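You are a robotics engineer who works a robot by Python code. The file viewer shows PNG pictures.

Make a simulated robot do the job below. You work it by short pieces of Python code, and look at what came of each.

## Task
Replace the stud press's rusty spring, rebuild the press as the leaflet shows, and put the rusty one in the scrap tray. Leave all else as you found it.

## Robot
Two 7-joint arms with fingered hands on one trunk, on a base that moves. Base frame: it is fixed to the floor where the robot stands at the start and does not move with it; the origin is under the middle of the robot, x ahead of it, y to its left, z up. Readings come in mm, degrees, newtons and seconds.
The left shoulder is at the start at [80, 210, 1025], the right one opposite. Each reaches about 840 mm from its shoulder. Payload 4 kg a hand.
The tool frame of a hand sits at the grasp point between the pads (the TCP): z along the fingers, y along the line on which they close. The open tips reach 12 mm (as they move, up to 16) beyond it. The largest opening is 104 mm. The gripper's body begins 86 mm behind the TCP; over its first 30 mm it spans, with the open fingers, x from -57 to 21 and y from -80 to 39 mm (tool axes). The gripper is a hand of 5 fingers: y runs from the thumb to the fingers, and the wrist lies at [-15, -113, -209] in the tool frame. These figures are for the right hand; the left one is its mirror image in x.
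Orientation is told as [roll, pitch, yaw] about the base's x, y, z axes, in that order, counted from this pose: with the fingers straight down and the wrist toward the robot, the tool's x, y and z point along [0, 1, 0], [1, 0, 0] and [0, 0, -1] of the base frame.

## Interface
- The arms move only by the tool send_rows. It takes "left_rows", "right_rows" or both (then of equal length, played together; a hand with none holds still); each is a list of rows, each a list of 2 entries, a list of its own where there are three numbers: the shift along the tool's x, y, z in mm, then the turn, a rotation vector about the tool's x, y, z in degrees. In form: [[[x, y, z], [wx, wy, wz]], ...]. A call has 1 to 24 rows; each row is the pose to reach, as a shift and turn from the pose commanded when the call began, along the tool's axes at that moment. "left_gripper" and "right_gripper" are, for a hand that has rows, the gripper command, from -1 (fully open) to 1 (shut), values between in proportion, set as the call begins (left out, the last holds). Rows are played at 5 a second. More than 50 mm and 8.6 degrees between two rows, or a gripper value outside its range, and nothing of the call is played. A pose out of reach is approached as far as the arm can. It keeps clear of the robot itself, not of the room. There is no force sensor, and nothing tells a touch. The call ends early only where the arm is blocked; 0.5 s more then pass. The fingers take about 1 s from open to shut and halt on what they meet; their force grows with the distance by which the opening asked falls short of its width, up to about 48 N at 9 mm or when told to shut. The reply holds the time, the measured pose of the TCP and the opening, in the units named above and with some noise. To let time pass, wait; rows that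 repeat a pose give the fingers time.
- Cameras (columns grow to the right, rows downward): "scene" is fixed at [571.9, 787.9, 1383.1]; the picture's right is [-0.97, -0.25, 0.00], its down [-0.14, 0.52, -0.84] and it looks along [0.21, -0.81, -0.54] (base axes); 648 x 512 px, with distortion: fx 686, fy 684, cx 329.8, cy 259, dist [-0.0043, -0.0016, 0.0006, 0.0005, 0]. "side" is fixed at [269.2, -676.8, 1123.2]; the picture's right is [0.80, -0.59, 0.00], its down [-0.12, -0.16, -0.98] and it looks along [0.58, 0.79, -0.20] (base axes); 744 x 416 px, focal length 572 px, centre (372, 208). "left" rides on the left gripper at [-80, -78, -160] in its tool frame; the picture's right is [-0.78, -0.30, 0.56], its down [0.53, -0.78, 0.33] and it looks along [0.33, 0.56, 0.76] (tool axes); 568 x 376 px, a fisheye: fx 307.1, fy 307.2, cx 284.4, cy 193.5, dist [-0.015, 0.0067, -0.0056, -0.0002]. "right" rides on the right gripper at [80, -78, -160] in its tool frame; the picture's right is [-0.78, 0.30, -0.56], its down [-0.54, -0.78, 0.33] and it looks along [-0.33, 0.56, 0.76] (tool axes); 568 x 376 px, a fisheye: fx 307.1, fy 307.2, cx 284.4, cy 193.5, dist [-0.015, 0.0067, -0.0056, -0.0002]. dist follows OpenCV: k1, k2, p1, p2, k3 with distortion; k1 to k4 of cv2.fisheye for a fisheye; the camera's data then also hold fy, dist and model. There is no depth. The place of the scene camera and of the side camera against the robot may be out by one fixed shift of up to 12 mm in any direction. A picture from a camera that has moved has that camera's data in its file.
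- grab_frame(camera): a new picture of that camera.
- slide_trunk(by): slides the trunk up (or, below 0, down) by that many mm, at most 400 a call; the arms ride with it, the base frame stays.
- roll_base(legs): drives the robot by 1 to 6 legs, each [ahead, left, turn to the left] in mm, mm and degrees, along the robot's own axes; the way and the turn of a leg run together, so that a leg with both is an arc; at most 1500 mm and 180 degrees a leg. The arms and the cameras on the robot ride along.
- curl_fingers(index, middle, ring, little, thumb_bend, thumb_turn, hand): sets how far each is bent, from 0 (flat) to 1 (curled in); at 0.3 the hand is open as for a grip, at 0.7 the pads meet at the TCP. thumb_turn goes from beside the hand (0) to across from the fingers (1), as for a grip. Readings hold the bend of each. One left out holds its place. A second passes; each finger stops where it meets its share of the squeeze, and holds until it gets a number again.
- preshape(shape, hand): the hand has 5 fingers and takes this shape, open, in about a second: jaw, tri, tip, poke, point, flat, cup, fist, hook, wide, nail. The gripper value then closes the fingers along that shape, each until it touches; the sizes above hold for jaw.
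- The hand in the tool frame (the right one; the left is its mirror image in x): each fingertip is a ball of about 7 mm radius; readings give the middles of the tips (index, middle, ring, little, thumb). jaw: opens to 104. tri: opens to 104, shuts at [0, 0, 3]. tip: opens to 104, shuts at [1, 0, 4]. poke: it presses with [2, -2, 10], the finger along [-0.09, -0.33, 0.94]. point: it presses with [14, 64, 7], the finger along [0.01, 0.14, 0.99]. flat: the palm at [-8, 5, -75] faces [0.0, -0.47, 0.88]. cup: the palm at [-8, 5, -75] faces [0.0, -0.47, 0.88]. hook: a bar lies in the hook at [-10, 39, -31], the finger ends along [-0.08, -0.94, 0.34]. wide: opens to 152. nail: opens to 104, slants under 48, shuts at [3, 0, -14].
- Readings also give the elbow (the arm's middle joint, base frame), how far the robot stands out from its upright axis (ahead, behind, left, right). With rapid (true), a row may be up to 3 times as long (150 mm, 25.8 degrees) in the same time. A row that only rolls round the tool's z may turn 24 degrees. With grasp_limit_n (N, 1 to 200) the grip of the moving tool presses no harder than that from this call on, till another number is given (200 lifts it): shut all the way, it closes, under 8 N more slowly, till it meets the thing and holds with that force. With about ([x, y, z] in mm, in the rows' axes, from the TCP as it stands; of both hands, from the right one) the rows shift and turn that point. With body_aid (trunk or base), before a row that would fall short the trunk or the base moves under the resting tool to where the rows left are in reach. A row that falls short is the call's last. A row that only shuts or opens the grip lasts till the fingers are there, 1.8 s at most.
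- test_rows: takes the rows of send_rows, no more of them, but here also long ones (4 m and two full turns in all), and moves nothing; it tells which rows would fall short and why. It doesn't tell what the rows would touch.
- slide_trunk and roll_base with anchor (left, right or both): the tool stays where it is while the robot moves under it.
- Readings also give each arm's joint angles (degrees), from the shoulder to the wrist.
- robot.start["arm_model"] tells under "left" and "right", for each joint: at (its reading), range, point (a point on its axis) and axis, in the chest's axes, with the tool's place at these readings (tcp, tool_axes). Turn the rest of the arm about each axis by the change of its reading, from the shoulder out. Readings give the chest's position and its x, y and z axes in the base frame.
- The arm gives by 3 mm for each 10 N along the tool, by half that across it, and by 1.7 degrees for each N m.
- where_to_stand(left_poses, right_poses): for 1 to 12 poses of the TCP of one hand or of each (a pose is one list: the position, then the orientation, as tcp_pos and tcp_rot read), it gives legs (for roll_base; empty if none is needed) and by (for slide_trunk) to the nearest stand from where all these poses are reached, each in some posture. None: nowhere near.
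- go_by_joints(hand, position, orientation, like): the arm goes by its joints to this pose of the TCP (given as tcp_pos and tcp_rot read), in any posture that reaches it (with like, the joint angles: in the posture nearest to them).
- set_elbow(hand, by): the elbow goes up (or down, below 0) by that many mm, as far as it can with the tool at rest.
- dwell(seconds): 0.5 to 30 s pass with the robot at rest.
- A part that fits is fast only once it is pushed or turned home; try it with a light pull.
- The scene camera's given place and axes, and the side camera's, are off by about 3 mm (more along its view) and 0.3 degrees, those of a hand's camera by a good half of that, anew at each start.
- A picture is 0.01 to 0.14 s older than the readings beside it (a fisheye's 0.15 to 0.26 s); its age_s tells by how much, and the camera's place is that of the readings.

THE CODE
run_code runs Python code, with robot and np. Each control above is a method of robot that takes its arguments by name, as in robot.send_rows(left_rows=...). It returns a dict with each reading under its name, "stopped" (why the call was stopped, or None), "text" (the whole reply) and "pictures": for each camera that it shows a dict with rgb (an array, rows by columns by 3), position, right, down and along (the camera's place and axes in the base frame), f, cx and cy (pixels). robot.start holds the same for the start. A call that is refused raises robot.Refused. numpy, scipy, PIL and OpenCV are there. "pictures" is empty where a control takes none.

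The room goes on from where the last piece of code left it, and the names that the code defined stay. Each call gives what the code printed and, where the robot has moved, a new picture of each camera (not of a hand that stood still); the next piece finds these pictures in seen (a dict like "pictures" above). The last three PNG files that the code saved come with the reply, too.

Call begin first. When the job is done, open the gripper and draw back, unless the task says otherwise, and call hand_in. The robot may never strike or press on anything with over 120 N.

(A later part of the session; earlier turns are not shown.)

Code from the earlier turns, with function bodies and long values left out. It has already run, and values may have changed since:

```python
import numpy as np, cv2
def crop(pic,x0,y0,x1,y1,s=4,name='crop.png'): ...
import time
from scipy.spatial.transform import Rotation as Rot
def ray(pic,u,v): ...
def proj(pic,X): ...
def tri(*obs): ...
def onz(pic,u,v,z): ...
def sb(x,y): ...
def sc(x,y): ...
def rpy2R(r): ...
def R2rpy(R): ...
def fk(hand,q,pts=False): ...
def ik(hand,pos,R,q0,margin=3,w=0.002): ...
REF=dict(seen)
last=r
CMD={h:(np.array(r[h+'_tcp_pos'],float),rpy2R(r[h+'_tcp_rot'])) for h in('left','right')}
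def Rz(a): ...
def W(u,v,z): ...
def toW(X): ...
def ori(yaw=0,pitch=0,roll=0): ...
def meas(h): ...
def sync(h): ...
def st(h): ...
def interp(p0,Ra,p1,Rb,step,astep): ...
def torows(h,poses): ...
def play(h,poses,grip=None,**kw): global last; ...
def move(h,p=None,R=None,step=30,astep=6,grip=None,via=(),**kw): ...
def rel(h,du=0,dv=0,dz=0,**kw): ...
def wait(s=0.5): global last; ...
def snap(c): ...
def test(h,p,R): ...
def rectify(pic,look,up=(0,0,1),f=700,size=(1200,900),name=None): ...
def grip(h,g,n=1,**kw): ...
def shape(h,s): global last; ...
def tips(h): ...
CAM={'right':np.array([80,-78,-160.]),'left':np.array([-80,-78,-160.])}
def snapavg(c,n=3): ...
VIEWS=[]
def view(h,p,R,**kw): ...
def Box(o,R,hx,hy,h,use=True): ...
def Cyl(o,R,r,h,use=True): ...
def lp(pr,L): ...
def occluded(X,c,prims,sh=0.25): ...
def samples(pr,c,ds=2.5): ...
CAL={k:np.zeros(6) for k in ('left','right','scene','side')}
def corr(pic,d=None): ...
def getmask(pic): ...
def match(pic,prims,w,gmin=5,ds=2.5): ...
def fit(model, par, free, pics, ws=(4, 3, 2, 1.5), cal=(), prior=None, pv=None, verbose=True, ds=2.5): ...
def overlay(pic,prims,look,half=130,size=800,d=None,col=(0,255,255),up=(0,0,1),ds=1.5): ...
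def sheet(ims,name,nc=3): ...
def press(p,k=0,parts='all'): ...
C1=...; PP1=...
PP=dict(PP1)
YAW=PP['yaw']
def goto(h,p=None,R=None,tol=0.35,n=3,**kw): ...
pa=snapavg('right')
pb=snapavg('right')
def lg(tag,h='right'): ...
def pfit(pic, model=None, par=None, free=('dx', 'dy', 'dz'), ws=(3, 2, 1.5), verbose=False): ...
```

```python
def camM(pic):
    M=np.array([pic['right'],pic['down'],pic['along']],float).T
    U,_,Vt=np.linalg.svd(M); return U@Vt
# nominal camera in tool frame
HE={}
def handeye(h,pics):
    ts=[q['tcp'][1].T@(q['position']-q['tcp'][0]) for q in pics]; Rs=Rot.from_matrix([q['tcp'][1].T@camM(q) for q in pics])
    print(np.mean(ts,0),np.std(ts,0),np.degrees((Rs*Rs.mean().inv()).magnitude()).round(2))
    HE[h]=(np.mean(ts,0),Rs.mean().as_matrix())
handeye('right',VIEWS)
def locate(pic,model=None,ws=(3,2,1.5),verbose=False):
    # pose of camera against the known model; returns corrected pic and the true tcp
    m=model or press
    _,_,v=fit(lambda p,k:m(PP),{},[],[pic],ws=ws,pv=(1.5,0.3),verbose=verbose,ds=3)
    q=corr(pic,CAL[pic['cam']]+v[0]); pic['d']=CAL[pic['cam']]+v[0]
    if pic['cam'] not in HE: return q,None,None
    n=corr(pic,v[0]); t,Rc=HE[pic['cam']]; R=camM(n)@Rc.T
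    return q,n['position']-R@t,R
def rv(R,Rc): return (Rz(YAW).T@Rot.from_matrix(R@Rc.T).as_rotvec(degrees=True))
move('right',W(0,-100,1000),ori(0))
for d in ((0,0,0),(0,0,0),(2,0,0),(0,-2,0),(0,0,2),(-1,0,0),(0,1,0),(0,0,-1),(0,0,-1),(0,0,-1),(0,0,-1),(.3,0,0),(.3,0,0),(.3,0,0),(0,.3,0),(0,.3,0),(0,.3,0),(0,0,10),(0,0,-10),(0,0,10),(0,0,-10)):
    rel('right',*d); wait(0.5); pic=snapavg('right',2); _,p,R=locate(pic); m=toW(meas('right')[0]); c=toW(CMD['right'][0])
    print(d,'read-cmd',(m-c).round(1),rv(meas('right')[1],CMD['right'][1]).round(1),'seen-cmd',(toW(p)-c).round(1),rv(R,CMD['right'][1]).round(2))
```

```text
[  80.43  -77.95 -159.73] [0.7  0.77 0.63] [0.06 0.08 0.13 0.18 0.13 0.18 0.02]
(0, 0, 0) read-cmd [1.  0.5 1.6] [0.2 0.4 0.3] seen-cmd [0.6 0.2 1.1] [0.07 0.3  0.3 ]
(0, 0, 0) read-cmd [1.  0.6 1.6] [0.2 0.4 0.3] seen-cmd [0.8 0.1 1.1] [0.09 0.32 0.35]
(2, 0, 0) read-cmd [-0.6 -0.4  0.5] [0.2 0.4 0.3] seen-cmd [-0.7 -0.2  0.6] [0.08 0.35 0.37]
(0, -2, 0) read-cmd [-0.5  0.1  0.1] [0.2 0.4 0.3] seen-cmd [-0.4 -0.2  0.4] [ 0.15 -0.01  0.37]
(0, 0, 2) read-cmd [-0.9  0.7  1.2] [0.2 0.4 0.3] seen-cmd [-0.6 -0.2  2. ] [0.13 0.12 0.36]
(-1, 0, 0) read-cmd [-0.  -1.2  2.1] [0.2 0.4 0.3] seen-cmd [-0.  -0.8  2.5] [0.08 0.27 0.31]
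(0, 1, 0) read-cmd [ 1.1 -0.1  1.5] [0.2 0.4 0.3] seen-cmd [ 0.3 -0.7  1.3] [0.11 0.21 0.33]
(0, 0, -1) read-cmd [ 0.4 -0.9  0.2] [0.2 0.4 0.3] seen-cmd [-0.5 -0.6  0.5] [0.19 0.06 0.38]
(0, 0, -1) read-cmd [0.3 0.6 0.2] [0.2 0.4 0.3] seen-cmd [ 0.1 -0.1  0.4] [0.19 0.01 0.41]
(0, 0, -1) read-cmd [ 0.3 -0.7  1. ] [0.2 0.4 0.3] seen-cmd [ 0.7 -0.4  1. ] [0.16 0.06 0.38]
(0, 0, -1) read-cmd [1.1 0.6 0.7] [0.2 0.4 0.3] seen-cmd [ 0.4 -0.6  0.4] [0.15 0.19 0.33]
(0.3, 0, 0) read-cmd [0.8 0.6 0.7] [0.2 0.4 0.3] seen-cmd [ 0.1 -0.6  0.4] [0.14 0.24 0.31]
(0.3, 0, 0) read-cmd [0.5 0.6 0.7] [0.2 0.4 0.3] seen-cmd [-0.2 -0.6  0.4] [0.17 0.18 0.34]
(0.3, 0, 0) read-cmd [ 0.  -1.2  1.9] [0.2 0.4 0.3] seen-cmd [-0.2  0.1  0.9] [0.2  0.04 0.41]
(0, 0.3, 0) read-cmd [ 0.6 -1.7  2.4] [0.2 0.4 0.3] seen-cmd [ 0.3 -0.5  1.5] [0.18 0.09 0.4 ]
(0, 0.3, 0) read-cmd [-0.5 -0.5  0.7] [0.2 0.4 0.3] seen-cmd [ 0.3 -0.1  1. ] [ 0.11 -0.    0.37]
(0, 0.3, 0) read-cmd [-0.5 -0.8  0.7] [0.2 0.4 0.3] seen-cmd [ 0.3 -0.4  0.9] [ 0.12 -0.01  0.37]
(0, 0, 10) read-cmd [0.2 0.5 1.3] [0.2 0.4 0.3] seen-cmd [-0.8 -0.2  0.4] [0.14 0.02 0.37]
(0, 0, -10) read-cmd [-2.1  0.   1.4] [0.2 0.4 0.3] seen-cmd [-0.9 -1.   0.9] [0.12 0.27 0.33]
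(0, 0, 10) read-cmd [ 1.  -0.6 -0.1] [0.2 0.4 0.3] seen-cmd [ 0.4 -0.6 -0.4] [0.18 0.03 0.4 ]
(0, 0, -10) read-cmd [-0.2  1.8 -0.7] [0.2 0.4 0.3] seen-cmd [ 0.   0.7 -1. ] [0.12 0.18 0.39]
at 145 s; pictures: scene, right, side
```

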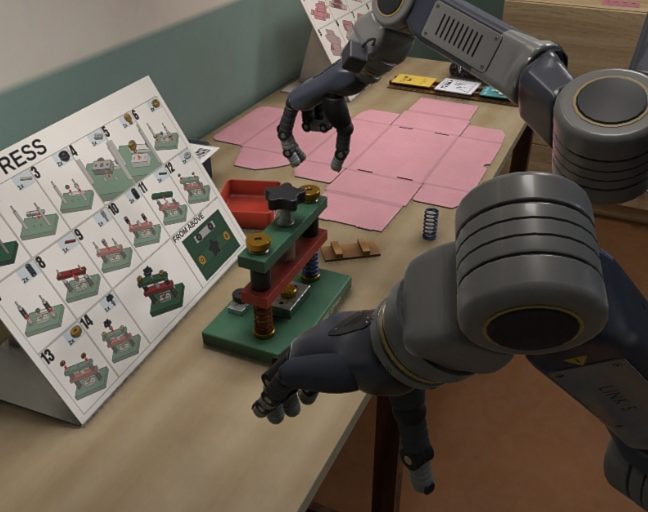

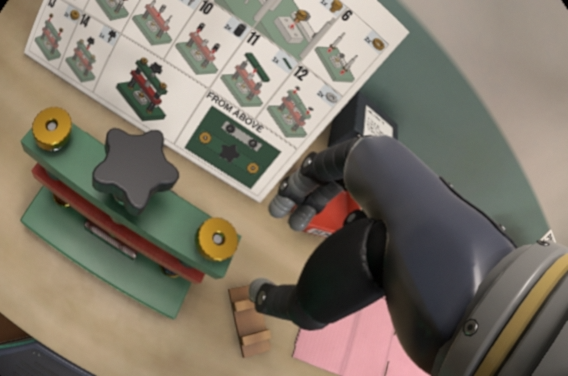

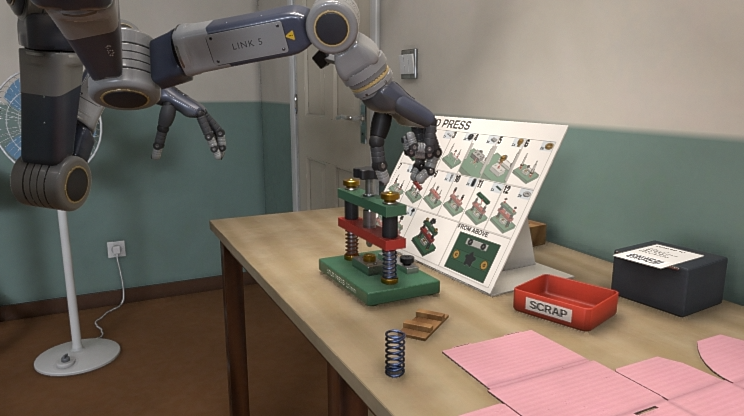

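```python
def camtcp(pic,t=None):
    t0,Rc=HE[pic['cam']]; R=camM(pic)@Rc.T
    return pic['position']-R@(CAM[pic['cam']] if t is None else t),R
LOG=[]
for d in ((0,0,0),(2,0,0),(0,-2,0),(0,0,2),(-1,0,0),(0,1,0),(0,0,-1),(0,0,-1),(0,0,-1),(.3,0,0),(.3,0,0),(.3,0,0),(0,.3,0),(0,.3,0),(0,.3,0),(0,0,10),(0,0,-10),(0,0,10),(0,0,-10)):
    rel('right',*d); wait(0.5); pic=snapavg('right',1); pc,Rc_=camtcp(pic); m=toW(meas('right')[0]); c=toW(CMD['right'][0])
    s=pfit(pic,ws=(2,1.5)); LOG.append((pic,CMD['right']))
    # image only, orientation fixed to the commanded one
    q=dict(pic); M=CMD['right'][1]@HE['right'][1]; q['right'],q['down'],q['along']=M.T; q['position']=CMD['right'][0]+CMD['right'][1]@CAM['right']
    s2=pfit(q,ws=(3,2,1.5))
    print(d,'read',(m-c).round(1),'camdata',(toW(pc)-c).round(1),rv(Rc_,CMD['right'][1]).round(2),'img-camdata',(-s).round(1),'img-cmd',(-s2).round(2))
```

```text
(0, 0, 0) read [-0.2  1.8 -0.6] camdata [-0.   1.1 -0.2] [0.22 0.29 0.28] img-camdata [ 0.2 -0.1 -1.5] img-cmd [-0.59  1.23 -1.12]
(2, 0, 0) read [ 0.8  2.5 -0.2] camdata [-0.2  2.   0.2] [0.3  0.25 0.36] img-camdata [ 0.9 -0.8 -1.2] img-cmd [-0.28  1.59 -0.27]
(0, -2, 0) read [-0.1  0.2  0.9] camdata [-0.   0.7 -0. ] [0.25 0.29 0.31] img-camdata [ 0.1 -0.4 -0.5] img-cmd [-0.78  0.6   0.18]
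(0, 0, 2) read [-0.8  0.5  1.6] camdata [0.  0.6 0.6] [0.23 0.23 0.29] img-camdata [ 0.2  0.4 -0.6] img-cmd [-0.57  1.29  0.64]
(-1, 0, 0) read [0.2 0.5 1.6] camdata [0.9 0.5 0.5] [0.22 0.24 0.3 ] img-camdata [ 0.3  0.4 -0.5] img-cmd [0.38 1.24 0.6 ]
(0, 1, 0) read [2.3 1.3 2.2] camdata [0.7 1.9 0.6] [0.33 0.39 0.28] img-camdata [ 1.  -0.7 -1. ] img-cmd [0.74 1.69 0.57]
(0, 0, -1) read [0.6 0.8 0.4] camdata [1.  0.5 0.3] [0.14 0.36 0.33] img-camdata [ 0.3  0.2 -0.7] img-cmd [0.28 0.87 0.06]
(0, 0, -1) read [0.6 0.8 1.4] camdata [1.  0.5 1.3] [0.14 0.36 0.33] img-camdata [ 0.3  0.2 -0.6] img-cmd [0.31 0.89 1.14]
(0, 0, -1) read [1.7 0.3 1.6] camdata [ 0.9 -0.3  0.4] [0.25 0.32 0.26] img-camdata [ 0.8  0.5 -0.6] img-cmd [0.85 0.6  0.56]
(0.3, 0, 0) read [0.6 1.5 1.1] camdata [1.2 0.3 1.5] [0.24 0.33 0.29] img-camdata [ 0.   0.8 -1.4] img-cmd [0.23 1.44 0.87]
(0.3, 0, 0) read [0.3 1.5 1.1] camdata [0.9 0.3 1.5] [0.23 0.33 0.3 ] img-camdata [ 0.   0.8 -1.5] img-cmd [-0.04  1.42  0.83]
(0.3, 0, 0) read [0.  1.5 1.1] camdata [0.6 0.3 1.5] [0.23 0.33 0.3 ] img-camdata [-0.   0.8 -1.4] img-cmd [-0.35  1.43  0.84]
(0, 0.3, 0) read [0.  1.2 1.1] camdata [0.6 0.  1.5] [0.23 0.33 0.3 ] img-camdata [-0.   0.8 -1.4] img-cmd [-0.35  1.12  0.84]
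(0, 0.3, 0) read [0.3 1.3 0.6] camdata [0.3 1.1 1. ] [0.24 0.24 0.39] img-camdata [ 0.5 -0.  -1.4] img-cmd [-0.22  1.44  0.15]
(0, 0.3, 0) read [0.3 1.  0.7] camdata [0.3 0.8 1.1] [0.24 0.23 0.39] img-camdata [ 0.5 -0.  -1.4] img-cmd [-0.2   1.14  0.25]
(0, 0, 10) read [0.4 0.1 0. ] camdata [-0.4  1.6  0.9] [0.28 0.37 0.29] img-camdata [ 1.1 -0.9 -1.1] img-cmd [-0.32  1.07  0.51]
(0, 0, -10) read [-0.4  0.5  1.3] camdata [1.2 1.9 1.3] [0.14 0.25 0.34] img-camdata [-0.5  0.  -0.6] img-cmd [-0.19  2.1   1.11]
(0, 0, 10) read [-0.1  1.3  1.2] camdata [-1.   1.6  0.5] [0.23 0.38 0.22] img-camdata [ 0.9  0.  -0.5] img-cmd [-0.98  1.97  0.63]
(0, 0, -10) read [1.1 2.3 1.2] camdata [0.2 1.8 2.2] [0.25 0.31 0.36] img-camdata [ 0.5 -0.3 -1.8] img-cmd [-0.27  1.77  1.1 ]
at 163 s; pictures: scene, side
```

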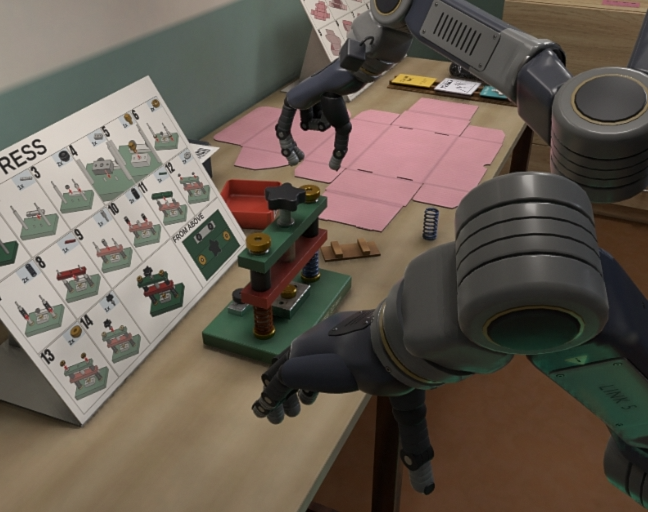

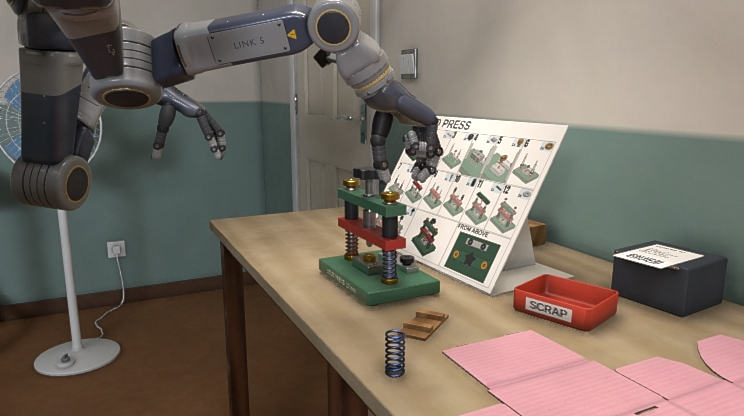

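```python
VR=list(VIEWS)+[LOG[i][0] for i in (0,6,15)]
move('right',W(-60,-300,1050),ori(0),via=[(W(0,-130,1050),None)]); st('right'); print(last['right_elbow'])
shape('left','tri'); grip('left',1)
VIEWS=[]
sync('left')
move('left',W(-150,200,1050),ori(-10))
ims=[]
pic=view('left',W(-110,130,1010),ori(-10,-15)); ims.append(pic['rgb']); print(last['left_elbow'])
pic=view('left',W(-110,125,905),ori(-15,-30)); ims.append(pic['rgb']); print(last['left_elbow'])
move('left',W(-110,120,1060),ori(-10,-10))
for yaw in (0,45,75,-40,-80):
    R=ori(yaw)
    p=W(0,0,1055)-R@np.array([-75,25,0])
    pic=view('left',p,R); print(last['left_elbow']); ims.append(pic['rgb'])
sheet(ims,'a.png')
VL=list(VIEWS); handeye('left',VL)
```

```text
right t 165.7 W [ -59.8 -298.1 1051.2] rpy [0.2 0.4 0.3] err [0.2 1.9 1.2] [0.2 0.4 0.3] grip 41.4 q [-34  72  81 116 -41 -96 -72] stopped None
[597.2, 77.5, 1178.7]
left t 175.9 W [-111.9  128.2 1012.2] rpy [  0.  -15.3  -9.9] err [-1.9 -1.8  2.2] [-0.1 -0.3  0.1] grip 0.1 q [  87   19 -110  135    0  -79   22] stopped None
[418.9, 453.1, 992.0]
left t 178.8 W [-111.9  122.4  907.9] rpy [ -0.1 -30.4 -15. ] err [-1.9 -2.6  2.9] [-0.2 -0.4 -0. ] grip 0.1 q [  93   47 -147  118  -46  -41   84] stopped None
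[426.0, 579.9, 1079.2]
left t 183.5 W [ -27.    72.3 1059.2] rpy [-0.2 -0.2  0. ] err [-2.  -2.7  4.2] [-0.2 -0.2  0. ] grip 0.1 q [ 27  66 -73 108  35 -98  63] stopped None
[665.6, 453.6, 1146.4]
left t 186.5 W [ -57.4   49.5 1058.8] rpy [-0.3 -0.2 28.7] err [13.3 14.1  3.8] [ -0.1  -0.3 -16.3] grip 0.1 q [  13   76  -80  104   41 -116  104] stopped None
[704.9, 392.8, 1198.7]
left t 188.2 W [ -57.3   49.5 1058.8] rpy [-0.3 -0.2 28.7] err [21.6 54.2  3.8] [ -0.   -0.4 -46.3] grip 0.1 q [  13   76  -80  104   41 -116  104] stopped None
[704.9, 392.8, 1198.7]
left t 194.1 W [  73.6   26.2 1058.9] rpy [ -0.1  -0.4 -86.2] err [ 44.5 -47.3   3.9] [ -0.4  -0.1 -46.2] grip 0.1 q [ 16  80 -69  53  99 -77 -55] stopped None
[703.5, 402.8, 1213.4]
left t 197.5 W [  76.8  -21.5 1058.3] rpy [   0.3   -0.  -120.8] err [  7.3 -59.2   3.3] [ -0.1  -0.3 -40.8] grip 0.1 q [ -13   89  -68    4  104  -99 -102] stopped None
[705.5, 254.6, 1262.5]
[ -79.74  -77.84 -159.36] [0.49 1.16 0.56] [0.1  0.13 0.18 0.08 0.08 0.09 0.2 ]
at 198 s; pictures: scene, right, left, side, a.png
```

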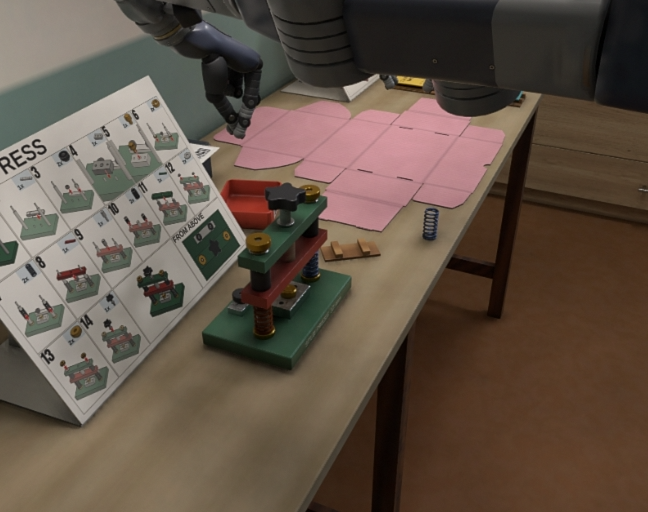

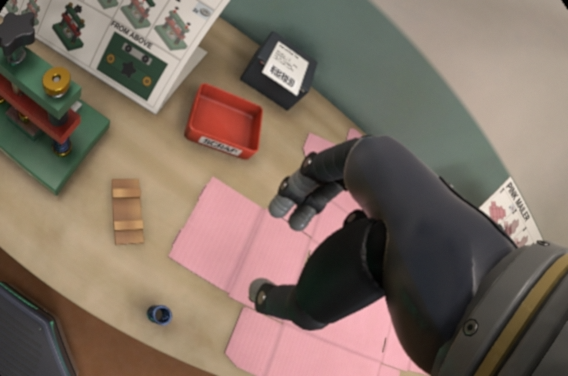

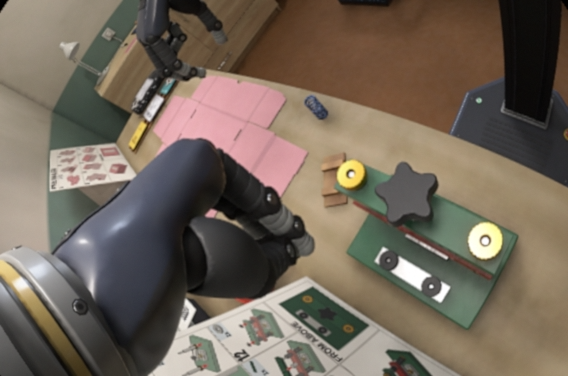

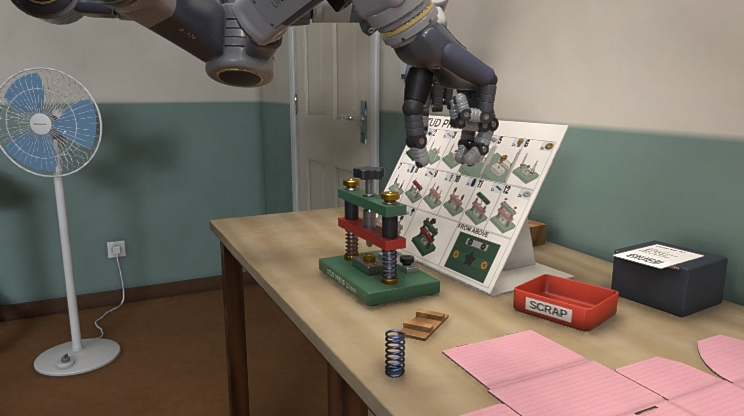

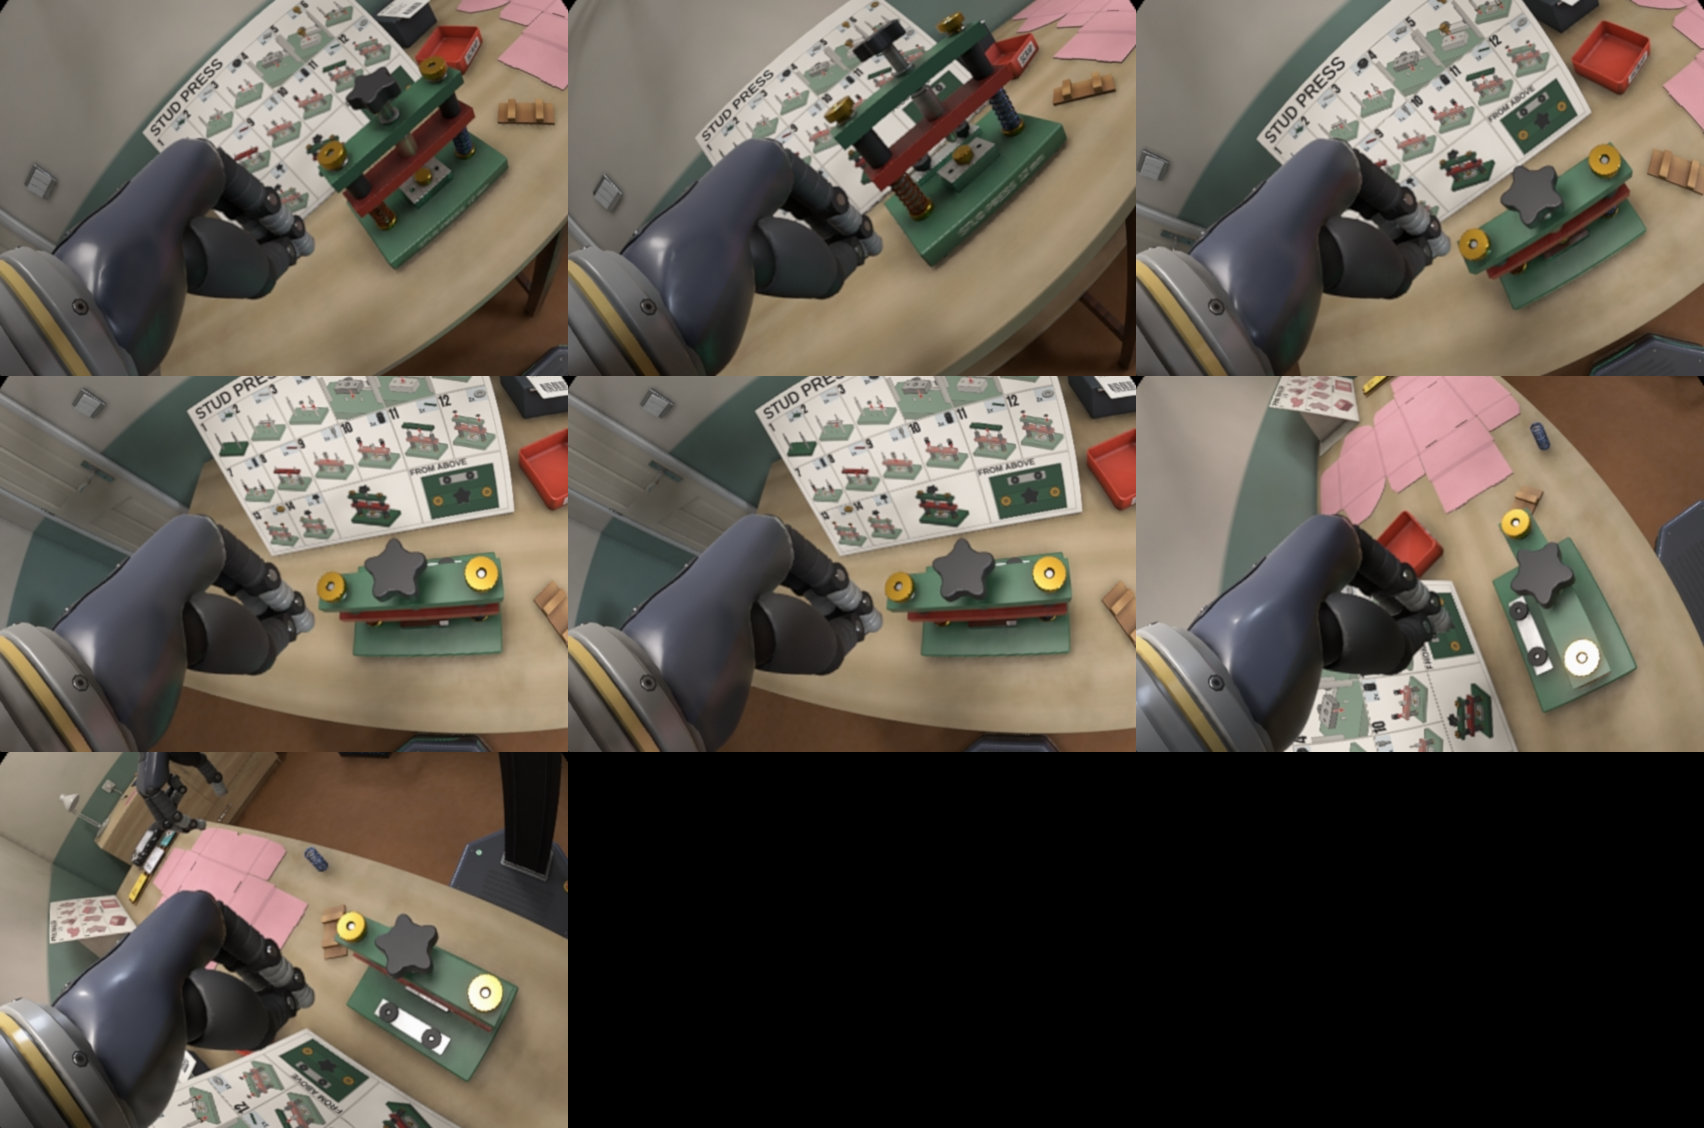

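```python
class Short(Exception): pass
def play(h,poses,grip=None,check=True,lim=(7,3),**kw):
    global last
    for i in range(0,len(poses),24):
        ch=poses[i:i+24]
        a={h+'_rows':torows(h,ch)}
        if check and np.abs(np.array(a[h+'_rows'])).max()>1e-6:
            tx=robot.test_rows(**a)['text']
            if not tx.startswith('every row is in reach'): raise Short(tx)
        if grip is not None and i==0: a[h+'_gripper']=grip
        last=robot.send_rows(**a,**kw)
        CMD[h]=ch[-1]
        m,Rm=meas(h); e=np.linalg.norm(m-CMD[h][0]); an=np.degrees(Rot.from_matrix(Rm@CMD[h][1].T).magnitude())
        if last['stopped'] or e>lim[0] or an>lim[1]:
            st(h); sync(h); raise Short('off by %.1f mm %.1f deg: %s'%(e,an,last['text'][:300]))
    return True
sync('left')
move('left',W(60,40,1075),ori(-80)); st('left')
move('left',W(-40,200,1075),ori(-30)); st('left')
move('right',W(-60,-300,980),ori(0)); 
move('left',W(-100,300,1000),ori(-30)); st('left')
last=robot.slide_trunk(by=70); wait(); wait(); sync('left'); sync('right'); st('left'); st('right'); print(last['chest position'])
pics=VR+VL+[REF['scene'],REF['side']]
t0=time.time()
PP.update(tb=24.)
free=['x','y','yaw','zt','zr','zb','bu','zn']
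PP1,C1,V1=fit(press,PP,free,pics,ws=(5,3,2,1.5),cal=('right','left','scene','side'),pv=(1.0,0.2),ds=5)
print(time.time()-t0)
```

```text
left t 201.9 W [  59.    40.5 1076.2] rpy [ -0.1   0.1 -80.2] err [-1.   0.5  1.2] [ 0.1  0.1 -0.2] grip 0.1 q [ 22  81 -70  62  98 -76 -44] stopped None
left t 204.7 W [ -39.6  201.4 1078. ] rpy [  0.1  -0.3 -30.1] err [0.4 1.4 3. ] [-0.1 -0.3 -0.1] grip 0.1 q [ 64  78 -77 111  74 -70  14] stopped None
left t 207.5 W [-101.2  299.5 1004.7] rpy [ -0.   -0.4 -30.2] err [-1.2 -0.5  4.7] [-0.2 -0.3 -0.2] grip 0.1 q [ 91  66 -88 114  76 -64 -11] stopped None
left t 210.1 W [-101.7  299.3 1074.3] rpy [ -0.   -0.3 -30.2] err [0. 0. 0.] [0. 0. 0.] grip 0.1 q [ 91  67 -88 114  76 -64 -11] stopped None
right t 210.1 W [ -61.5 -298.8 1051.7] rpy [0.2 0.4 0.3] err [0. 0. 0.] [0. 0. 0.] grip 41.4 q [-37  65  93 114 -30 -88 -74] stopped None
[307.1, 157.0, 1339.6]
rms [(370, 0.32), (388, 0.25), (300, 0.37), (289, 0.31), (207, 0.27), (285, 0.31), (204, 0.26), (287, 0.41), (278, 0.34), (283, 0.34), (366, 0.33), (371, 0.29), (304, 0.4), (296, 0.32), (297, 0.32), (217, 0.18), (231, 0.31), (375, 0.28), (421, 0.24)]
{'x': 812.1, 'y': 69.45, 'yaw': -9.37, 'zt': 950.05, 'zr': 897.86, 'zb': 823.11, 'bu': 12.24, 'zn': 966.84}
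right [ 0.55  0.74  2.33 -0.2  -0.02 -0.07]
left [-0.51 -1.56  2.31 -0.22  0.24 -0.08]
scene [ 2.36 -0.43 -0.66 -0.15  0.2   0.09]
side [-1.19 -2.46  2.93 -0.18  0.01 -0.11]
[[ 0.28 -0.42 -0.44  0.03 -0.09  0.01]
 [ 0.21  0.33 -0.41 -0.   -0.    0.08]
 [-0.04 -0.5   0.39 -0.13 -0.01 -0.03]
 [-0.01  0.16 -0.04  0.12  0.06  0.05]
 [ 0.83  0.32 -0.19 -0.17 -0.2  -0.02]
 [-0.71 -0.12 -0.09  0.01  0.02  0.02]
 [ 0.32 -0.37 -0.25 -0.1   0.03 -0.05]
 [-0.59  0.28  0.42  0.04  0.04 -0.06]
 [-0.37  0.19 -0.02  0.08  0.02  0.04]
 [ 0.09  0.16  0.69  0.1   0.13 -0.04]
 [-0.3  -0.05  0.08 -0.02 -0.01 -0.02]
 [-0.56 -0.29  0.42  0.06 -0.12 -0.02]
 [ 0.56  0.2  -0.18  0.04  0.09 -0.05]
 [ 0.34 -0.35 -0.11  0.05  0.05 -0.07]
 [ 0.34 -0.36 -0.12  0.06  0.04 -0.06]
 [ 0.36  0.27 -0.4  -0.19  0.03  0.14]
 [-0.75  0.54  0.38 -0.02 -0.04  0.06]
 [ 0.01 -0.   -0.   -0.02  0.02  0.01]
 [-0.   -0.01  0.01 -0.02  0.   -0.01]]
66.75970935821533
at 210 s; pictures: scene, left, side
```

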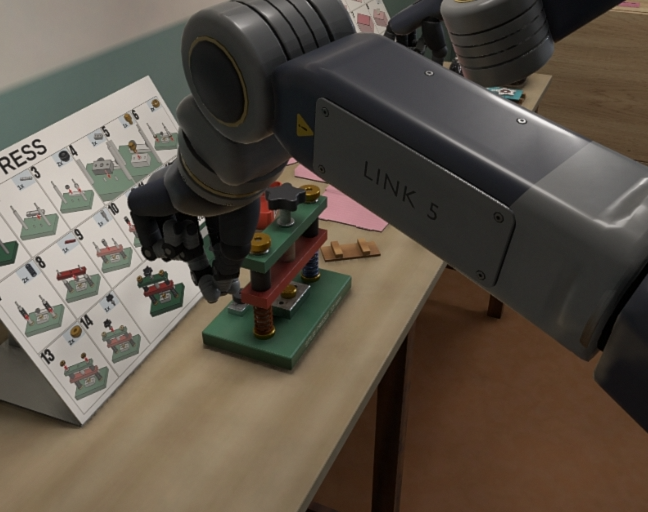

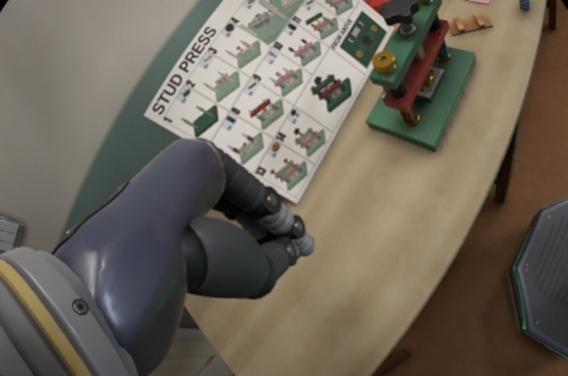

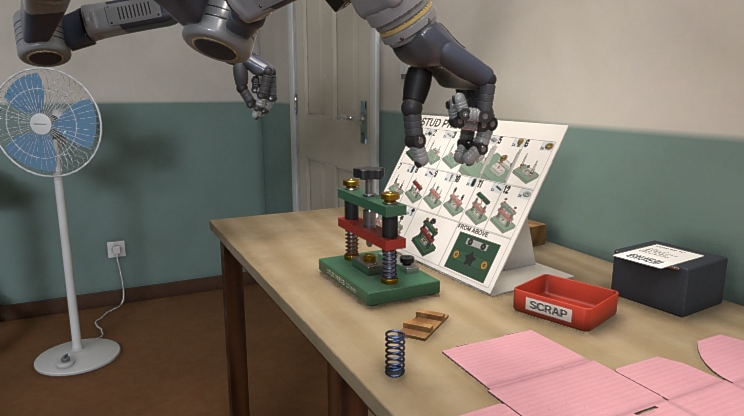

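```python
CAL.update(C1); PP=dict(PP1); O=np.array([PP['x'],PP['y'],0]); YAW=PP['yaw']
for h in ('left','right'): HE[h]=(CAM[h],HE[h][1])
def here(h,model=None,n=2):
    "true tcp from the picture, orientation from the readings"
    pic=snapavg(h,n); R=meas(h)[1]; pc,_=camtcp(pic); p0=(pc+meas(h)[0])/2
    q=dict(pic); M=R@HE[h][1]; q['right'],q['down'],q['along']=M.T; q['position']=p0+R@CAM[h]
    s=pfit(q,model=model); q['position']=q['position']-Rz(YAW)@s
    q['tcp']=(p0-Rz(YAW)@s,R); q['shift']=s
    return q
def syncv(h,model=None):
    q=here(h,model); CMD[h]=q['tcp']; return q
move('left',W(-115,150,905),ori(-20,-30),via=[(W(-120,200,980),ori(-25,-15))]); st('left'); print(last['left_elbow'])
grip('right',0.15)
move('right',W(-1,-75,1010),ori(0)); wait(); q=syncv('right'); print(q['shift']); st('right')
move('right',W(-1,-70.2,985),ori(0),step=10); wait(); q=syncv('right'); print(q['shift']); st('right')
move('right',W(-1,-70.2,968),ori(0),step=5); wait(); q=here('right'); print(q['shift'],toW(q['tcp'][0])); st('right'); tips('right')
def tipprims(h,pose=None):
    p,R=pose or meas(h); T=np.array(last[h+'_fingertips']); return [p+R@t for t in T]
def drawballs(im,pic,look,half,size,pts,r=7,col=(255,0,255),d=None):
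    q=corr(pic,d); dist=np.linalg.norm(np.array(look)-q['position']); a=(np.array(look)-q['position'])/dist
    up=(0,0,1) if abs(a[2])<=0.97 else -np.array(q['down'])
    rp=rectify(q,look,up=up,f=size/2*dist/half,size=(8,8)); rp['cx']=rp['cy']=size/2
    for X in pts:
        u,v=proj(rp,X); rr=rp['f']*r/np.linalg.norm(X-q['position']); cv2.circle(im,(int(u*16),int(v*16)),int(rr*16),col,1,cv2.LINE_AA,4)
    return im
def show(look,half=50,size=600,cams=('right','left','scene','side'),prims=None,balls=(),name='a.png',pics=None):
    ims=[]
    for c in cams:
        pic=(pics or {}).get(c) or snapavg(c,2)
        im=overlay(pic,press(PP) if prims is None else prims,look,half=half,size=size)
        ims.append(drawballs(im,pic,look,half,size,balls))
    sheet(ims,name,nc=2 if len(ims)==4 else 3)
ql=here('left'); print(ql['shift'])
T=tipprims('right',q['tcp'])
show(W(0,-70,970),half=55,size=750,balls=[T[0],T[1],T[4]],pics=dict(right=q,left=ql))
```

```text
left t 216.5 W [-114.7  150.4  902.3] rpy [  0.3 -30.  -19.7] err [ 0.3  0.4 -2.7] [ 0.2 -0.1  0.4] grip 0.1 q [  76  -39  -28  104   56  -62 -102] stopped None
[329.5, 166.4, 1120.0]
[-0.64 -1.07  0.4 ]
right t 221.2 W [   0.6  -78.2 1011.2] rpy [ 0.   0.1 -0.1] err [-0.1 -0.8  0.1] [0. 0. 0.] grip 44.0 q [-72  70  98  99 -48 -54 -36] stopped None
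[-0.57 -0.12  0.39]
right t 224.3 W [ -1.5 -69.6 984.9] rpy [ 0.   0.  -0.1] err [-0.4 -0.2  0.8] [0. 0. 0.] grip 44.0 q [-72  73 106  96 -47 -46 -40] stopped None
[ 0.51  0.05 -0.15] [ -1.58 -68.57 968.1 ]
right t 226.6 W [ -1.7 -68.2 968.1] rpy [ 0.   0.1 -0.1] err [-0.7  2.   0.1] [ 0.   0.1 -0.1] grip 44.0 q [-72  71 107  95 -45 -44 -41] stopped None
tri 44.0 [0.53, 0.53, 0.95, 0.96, 0.52, 1.0] [[8.1, 29.0, 4.0], [-8.1, 29.0, 3.4], [-25.7, -7.5, -54.4], [-35.6, -8.1, -61.9], [0.5, -30.4, 3.0]]
[ 0.1  -0.09  1.08]
at 230 s; pictures: scene, right, left, side, a.png
```

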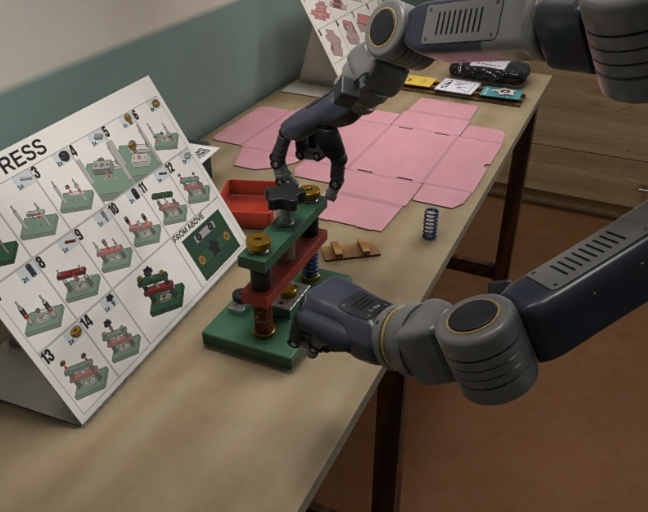

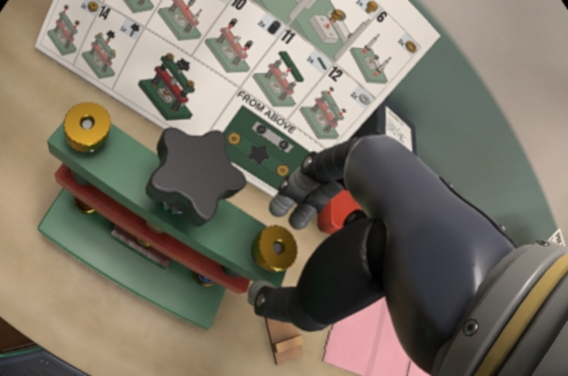

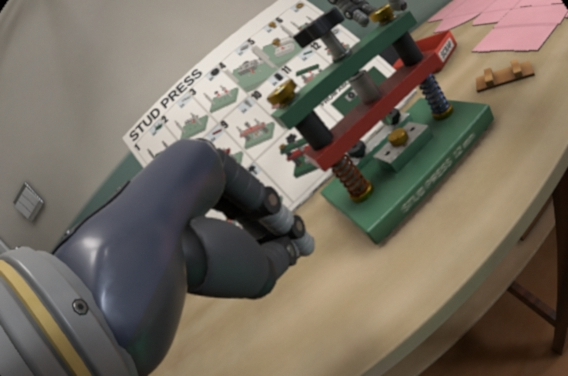

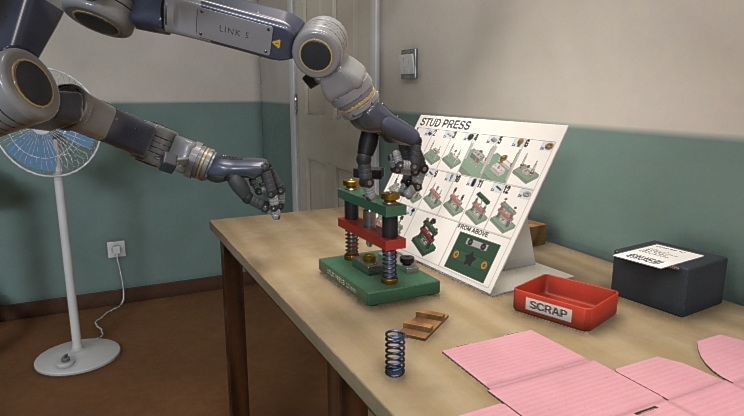

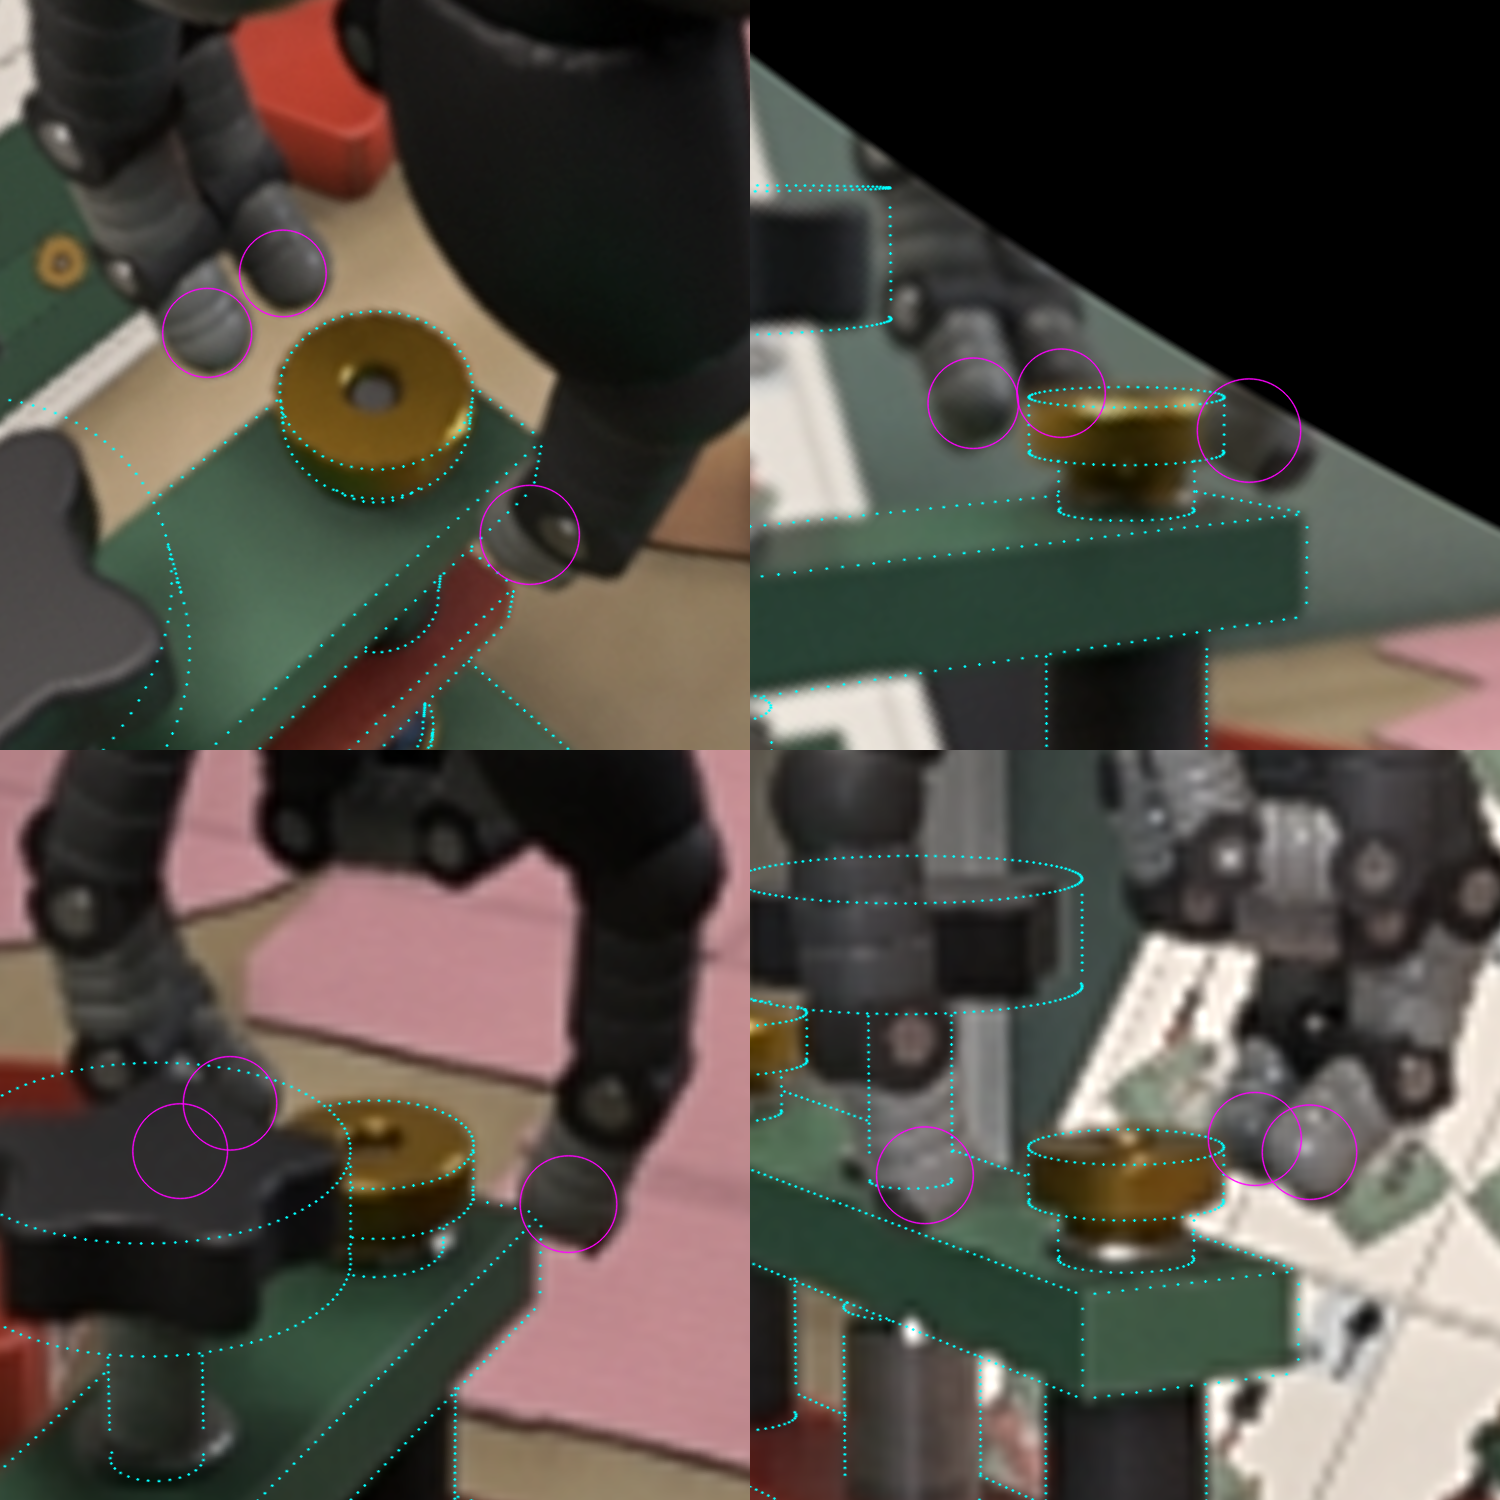

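```python
move('left',W(-100,100,915),ori(-25,-42)); st('left'); print(last['left_elbow'],last['right_elbow'])
NUT={'right':W(0,-PP['sp'],0),'left':W(0,PP['sp'],0)}
def about(c,z,yaw,off=(0,1.0,0)):
    R=ori(yaw); return np.array([c[0],c[1],z])-R@np.array(off,float),R
def arc(c,z0,z1,y0,y1,step=8,off=(0,1.0,0)):
    n=max(1,int(np.ceil(abs(y1-y0)/step))); return [about(c,z0+(z1-z0)*k/n,y0+(y1-y0)*k/n,off) for k in range(1,n+1)]
CMD['right']=q['tcp']
play('right',[about(NUT['right'],966,0)])
ims=[]; y0=0
for y in (20,35,0,-20,-40):
    play('right',arc(NUT['right'],966,966,y0,y)); y0=y; wait(); q=here('right'); 
    print(y,'img-cmd',(toW(q['tcp'][0])-toW(CMD['right'][0])).round(1),end=' '); st('right')
    if y in(35,-40):
        for c in ('right','left','side'):
            pic=q if c=='right' else snapavg(c,1)
            ims.append(overlay(pic,[],W(0,-50,975),half=70,size=600))
sheet(ims,'a.png')
```

```text
left t 232.9 W [-99.6  99.7 912.8] rpy [  0.1 -41.7 -25. ] err [ 0.4 -0.3 -2.2] [0.2 0.2 0. ] grip 0.1 q [  75  -39  -30   96   70  -65 -116] stopped None
[325.8, 170.7, 1118.7] [464.1, 199.6, 1248.3]
20 img-cmd [ 1.1 -0.3 -0.3] right t 235.4 W [  1.2 -71.7 966.9] rpy [ 0.2 -0.2 20.4] err [ 2.1 -1.2  0.9] [ 0.3 -0.1  0.4] grip 44.0 q [-66  64 102  94 -29 -61 -64] stopped None
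35 img-cmd [ 0.1 -0.4  0.1] right t 237.4 W [ -0.4 -71.4 965.7] rpy [-0.1 -0.3 35.3] err [ 0.4 -0.6 -0.3] [ 0.1 -0.3  0.3] grip 44.0 q [-61  62  98  92 -24 -73 -78] stopped None
0 img-cmd [ 0.6 -0.5  0.1] right t 240.6 W [ -0.4 -70.4 966.5] rpy [ 0.  -0.4  0.5] err [ 0.6 -0.2  0.5] [ 0.  -0.4  0.5] grip 44.0 q [-72  70 107  95 -44 -45 -42] stopped None
-20 img-cmd [ 1.1 -0.7 -2.1] right t 243.4 W [ -1.2 -69.8 964.5] rpy [  0.2  -0.4 -19.8] err [-0.2  0.1 -1.5] [ 0.1 -0.4  0.2] grip 44.0 q [-72  79 114  91 -73 -29  -7] stopped None
-40 img-cmd [ 1.5 -1.5 -2. ] right t 245.6 W [ -0.9 -69.8 964.4] rpy [  0.1  -0.3 -39.5] err [-0.2 -0.3 -1.6] [-0.1 -0.3  0.5] grip 44.0 q [ -74   75  108   83 -101  -39   40] stopped None
at 246 s; pictures: scene, right, left, side, a.png
```

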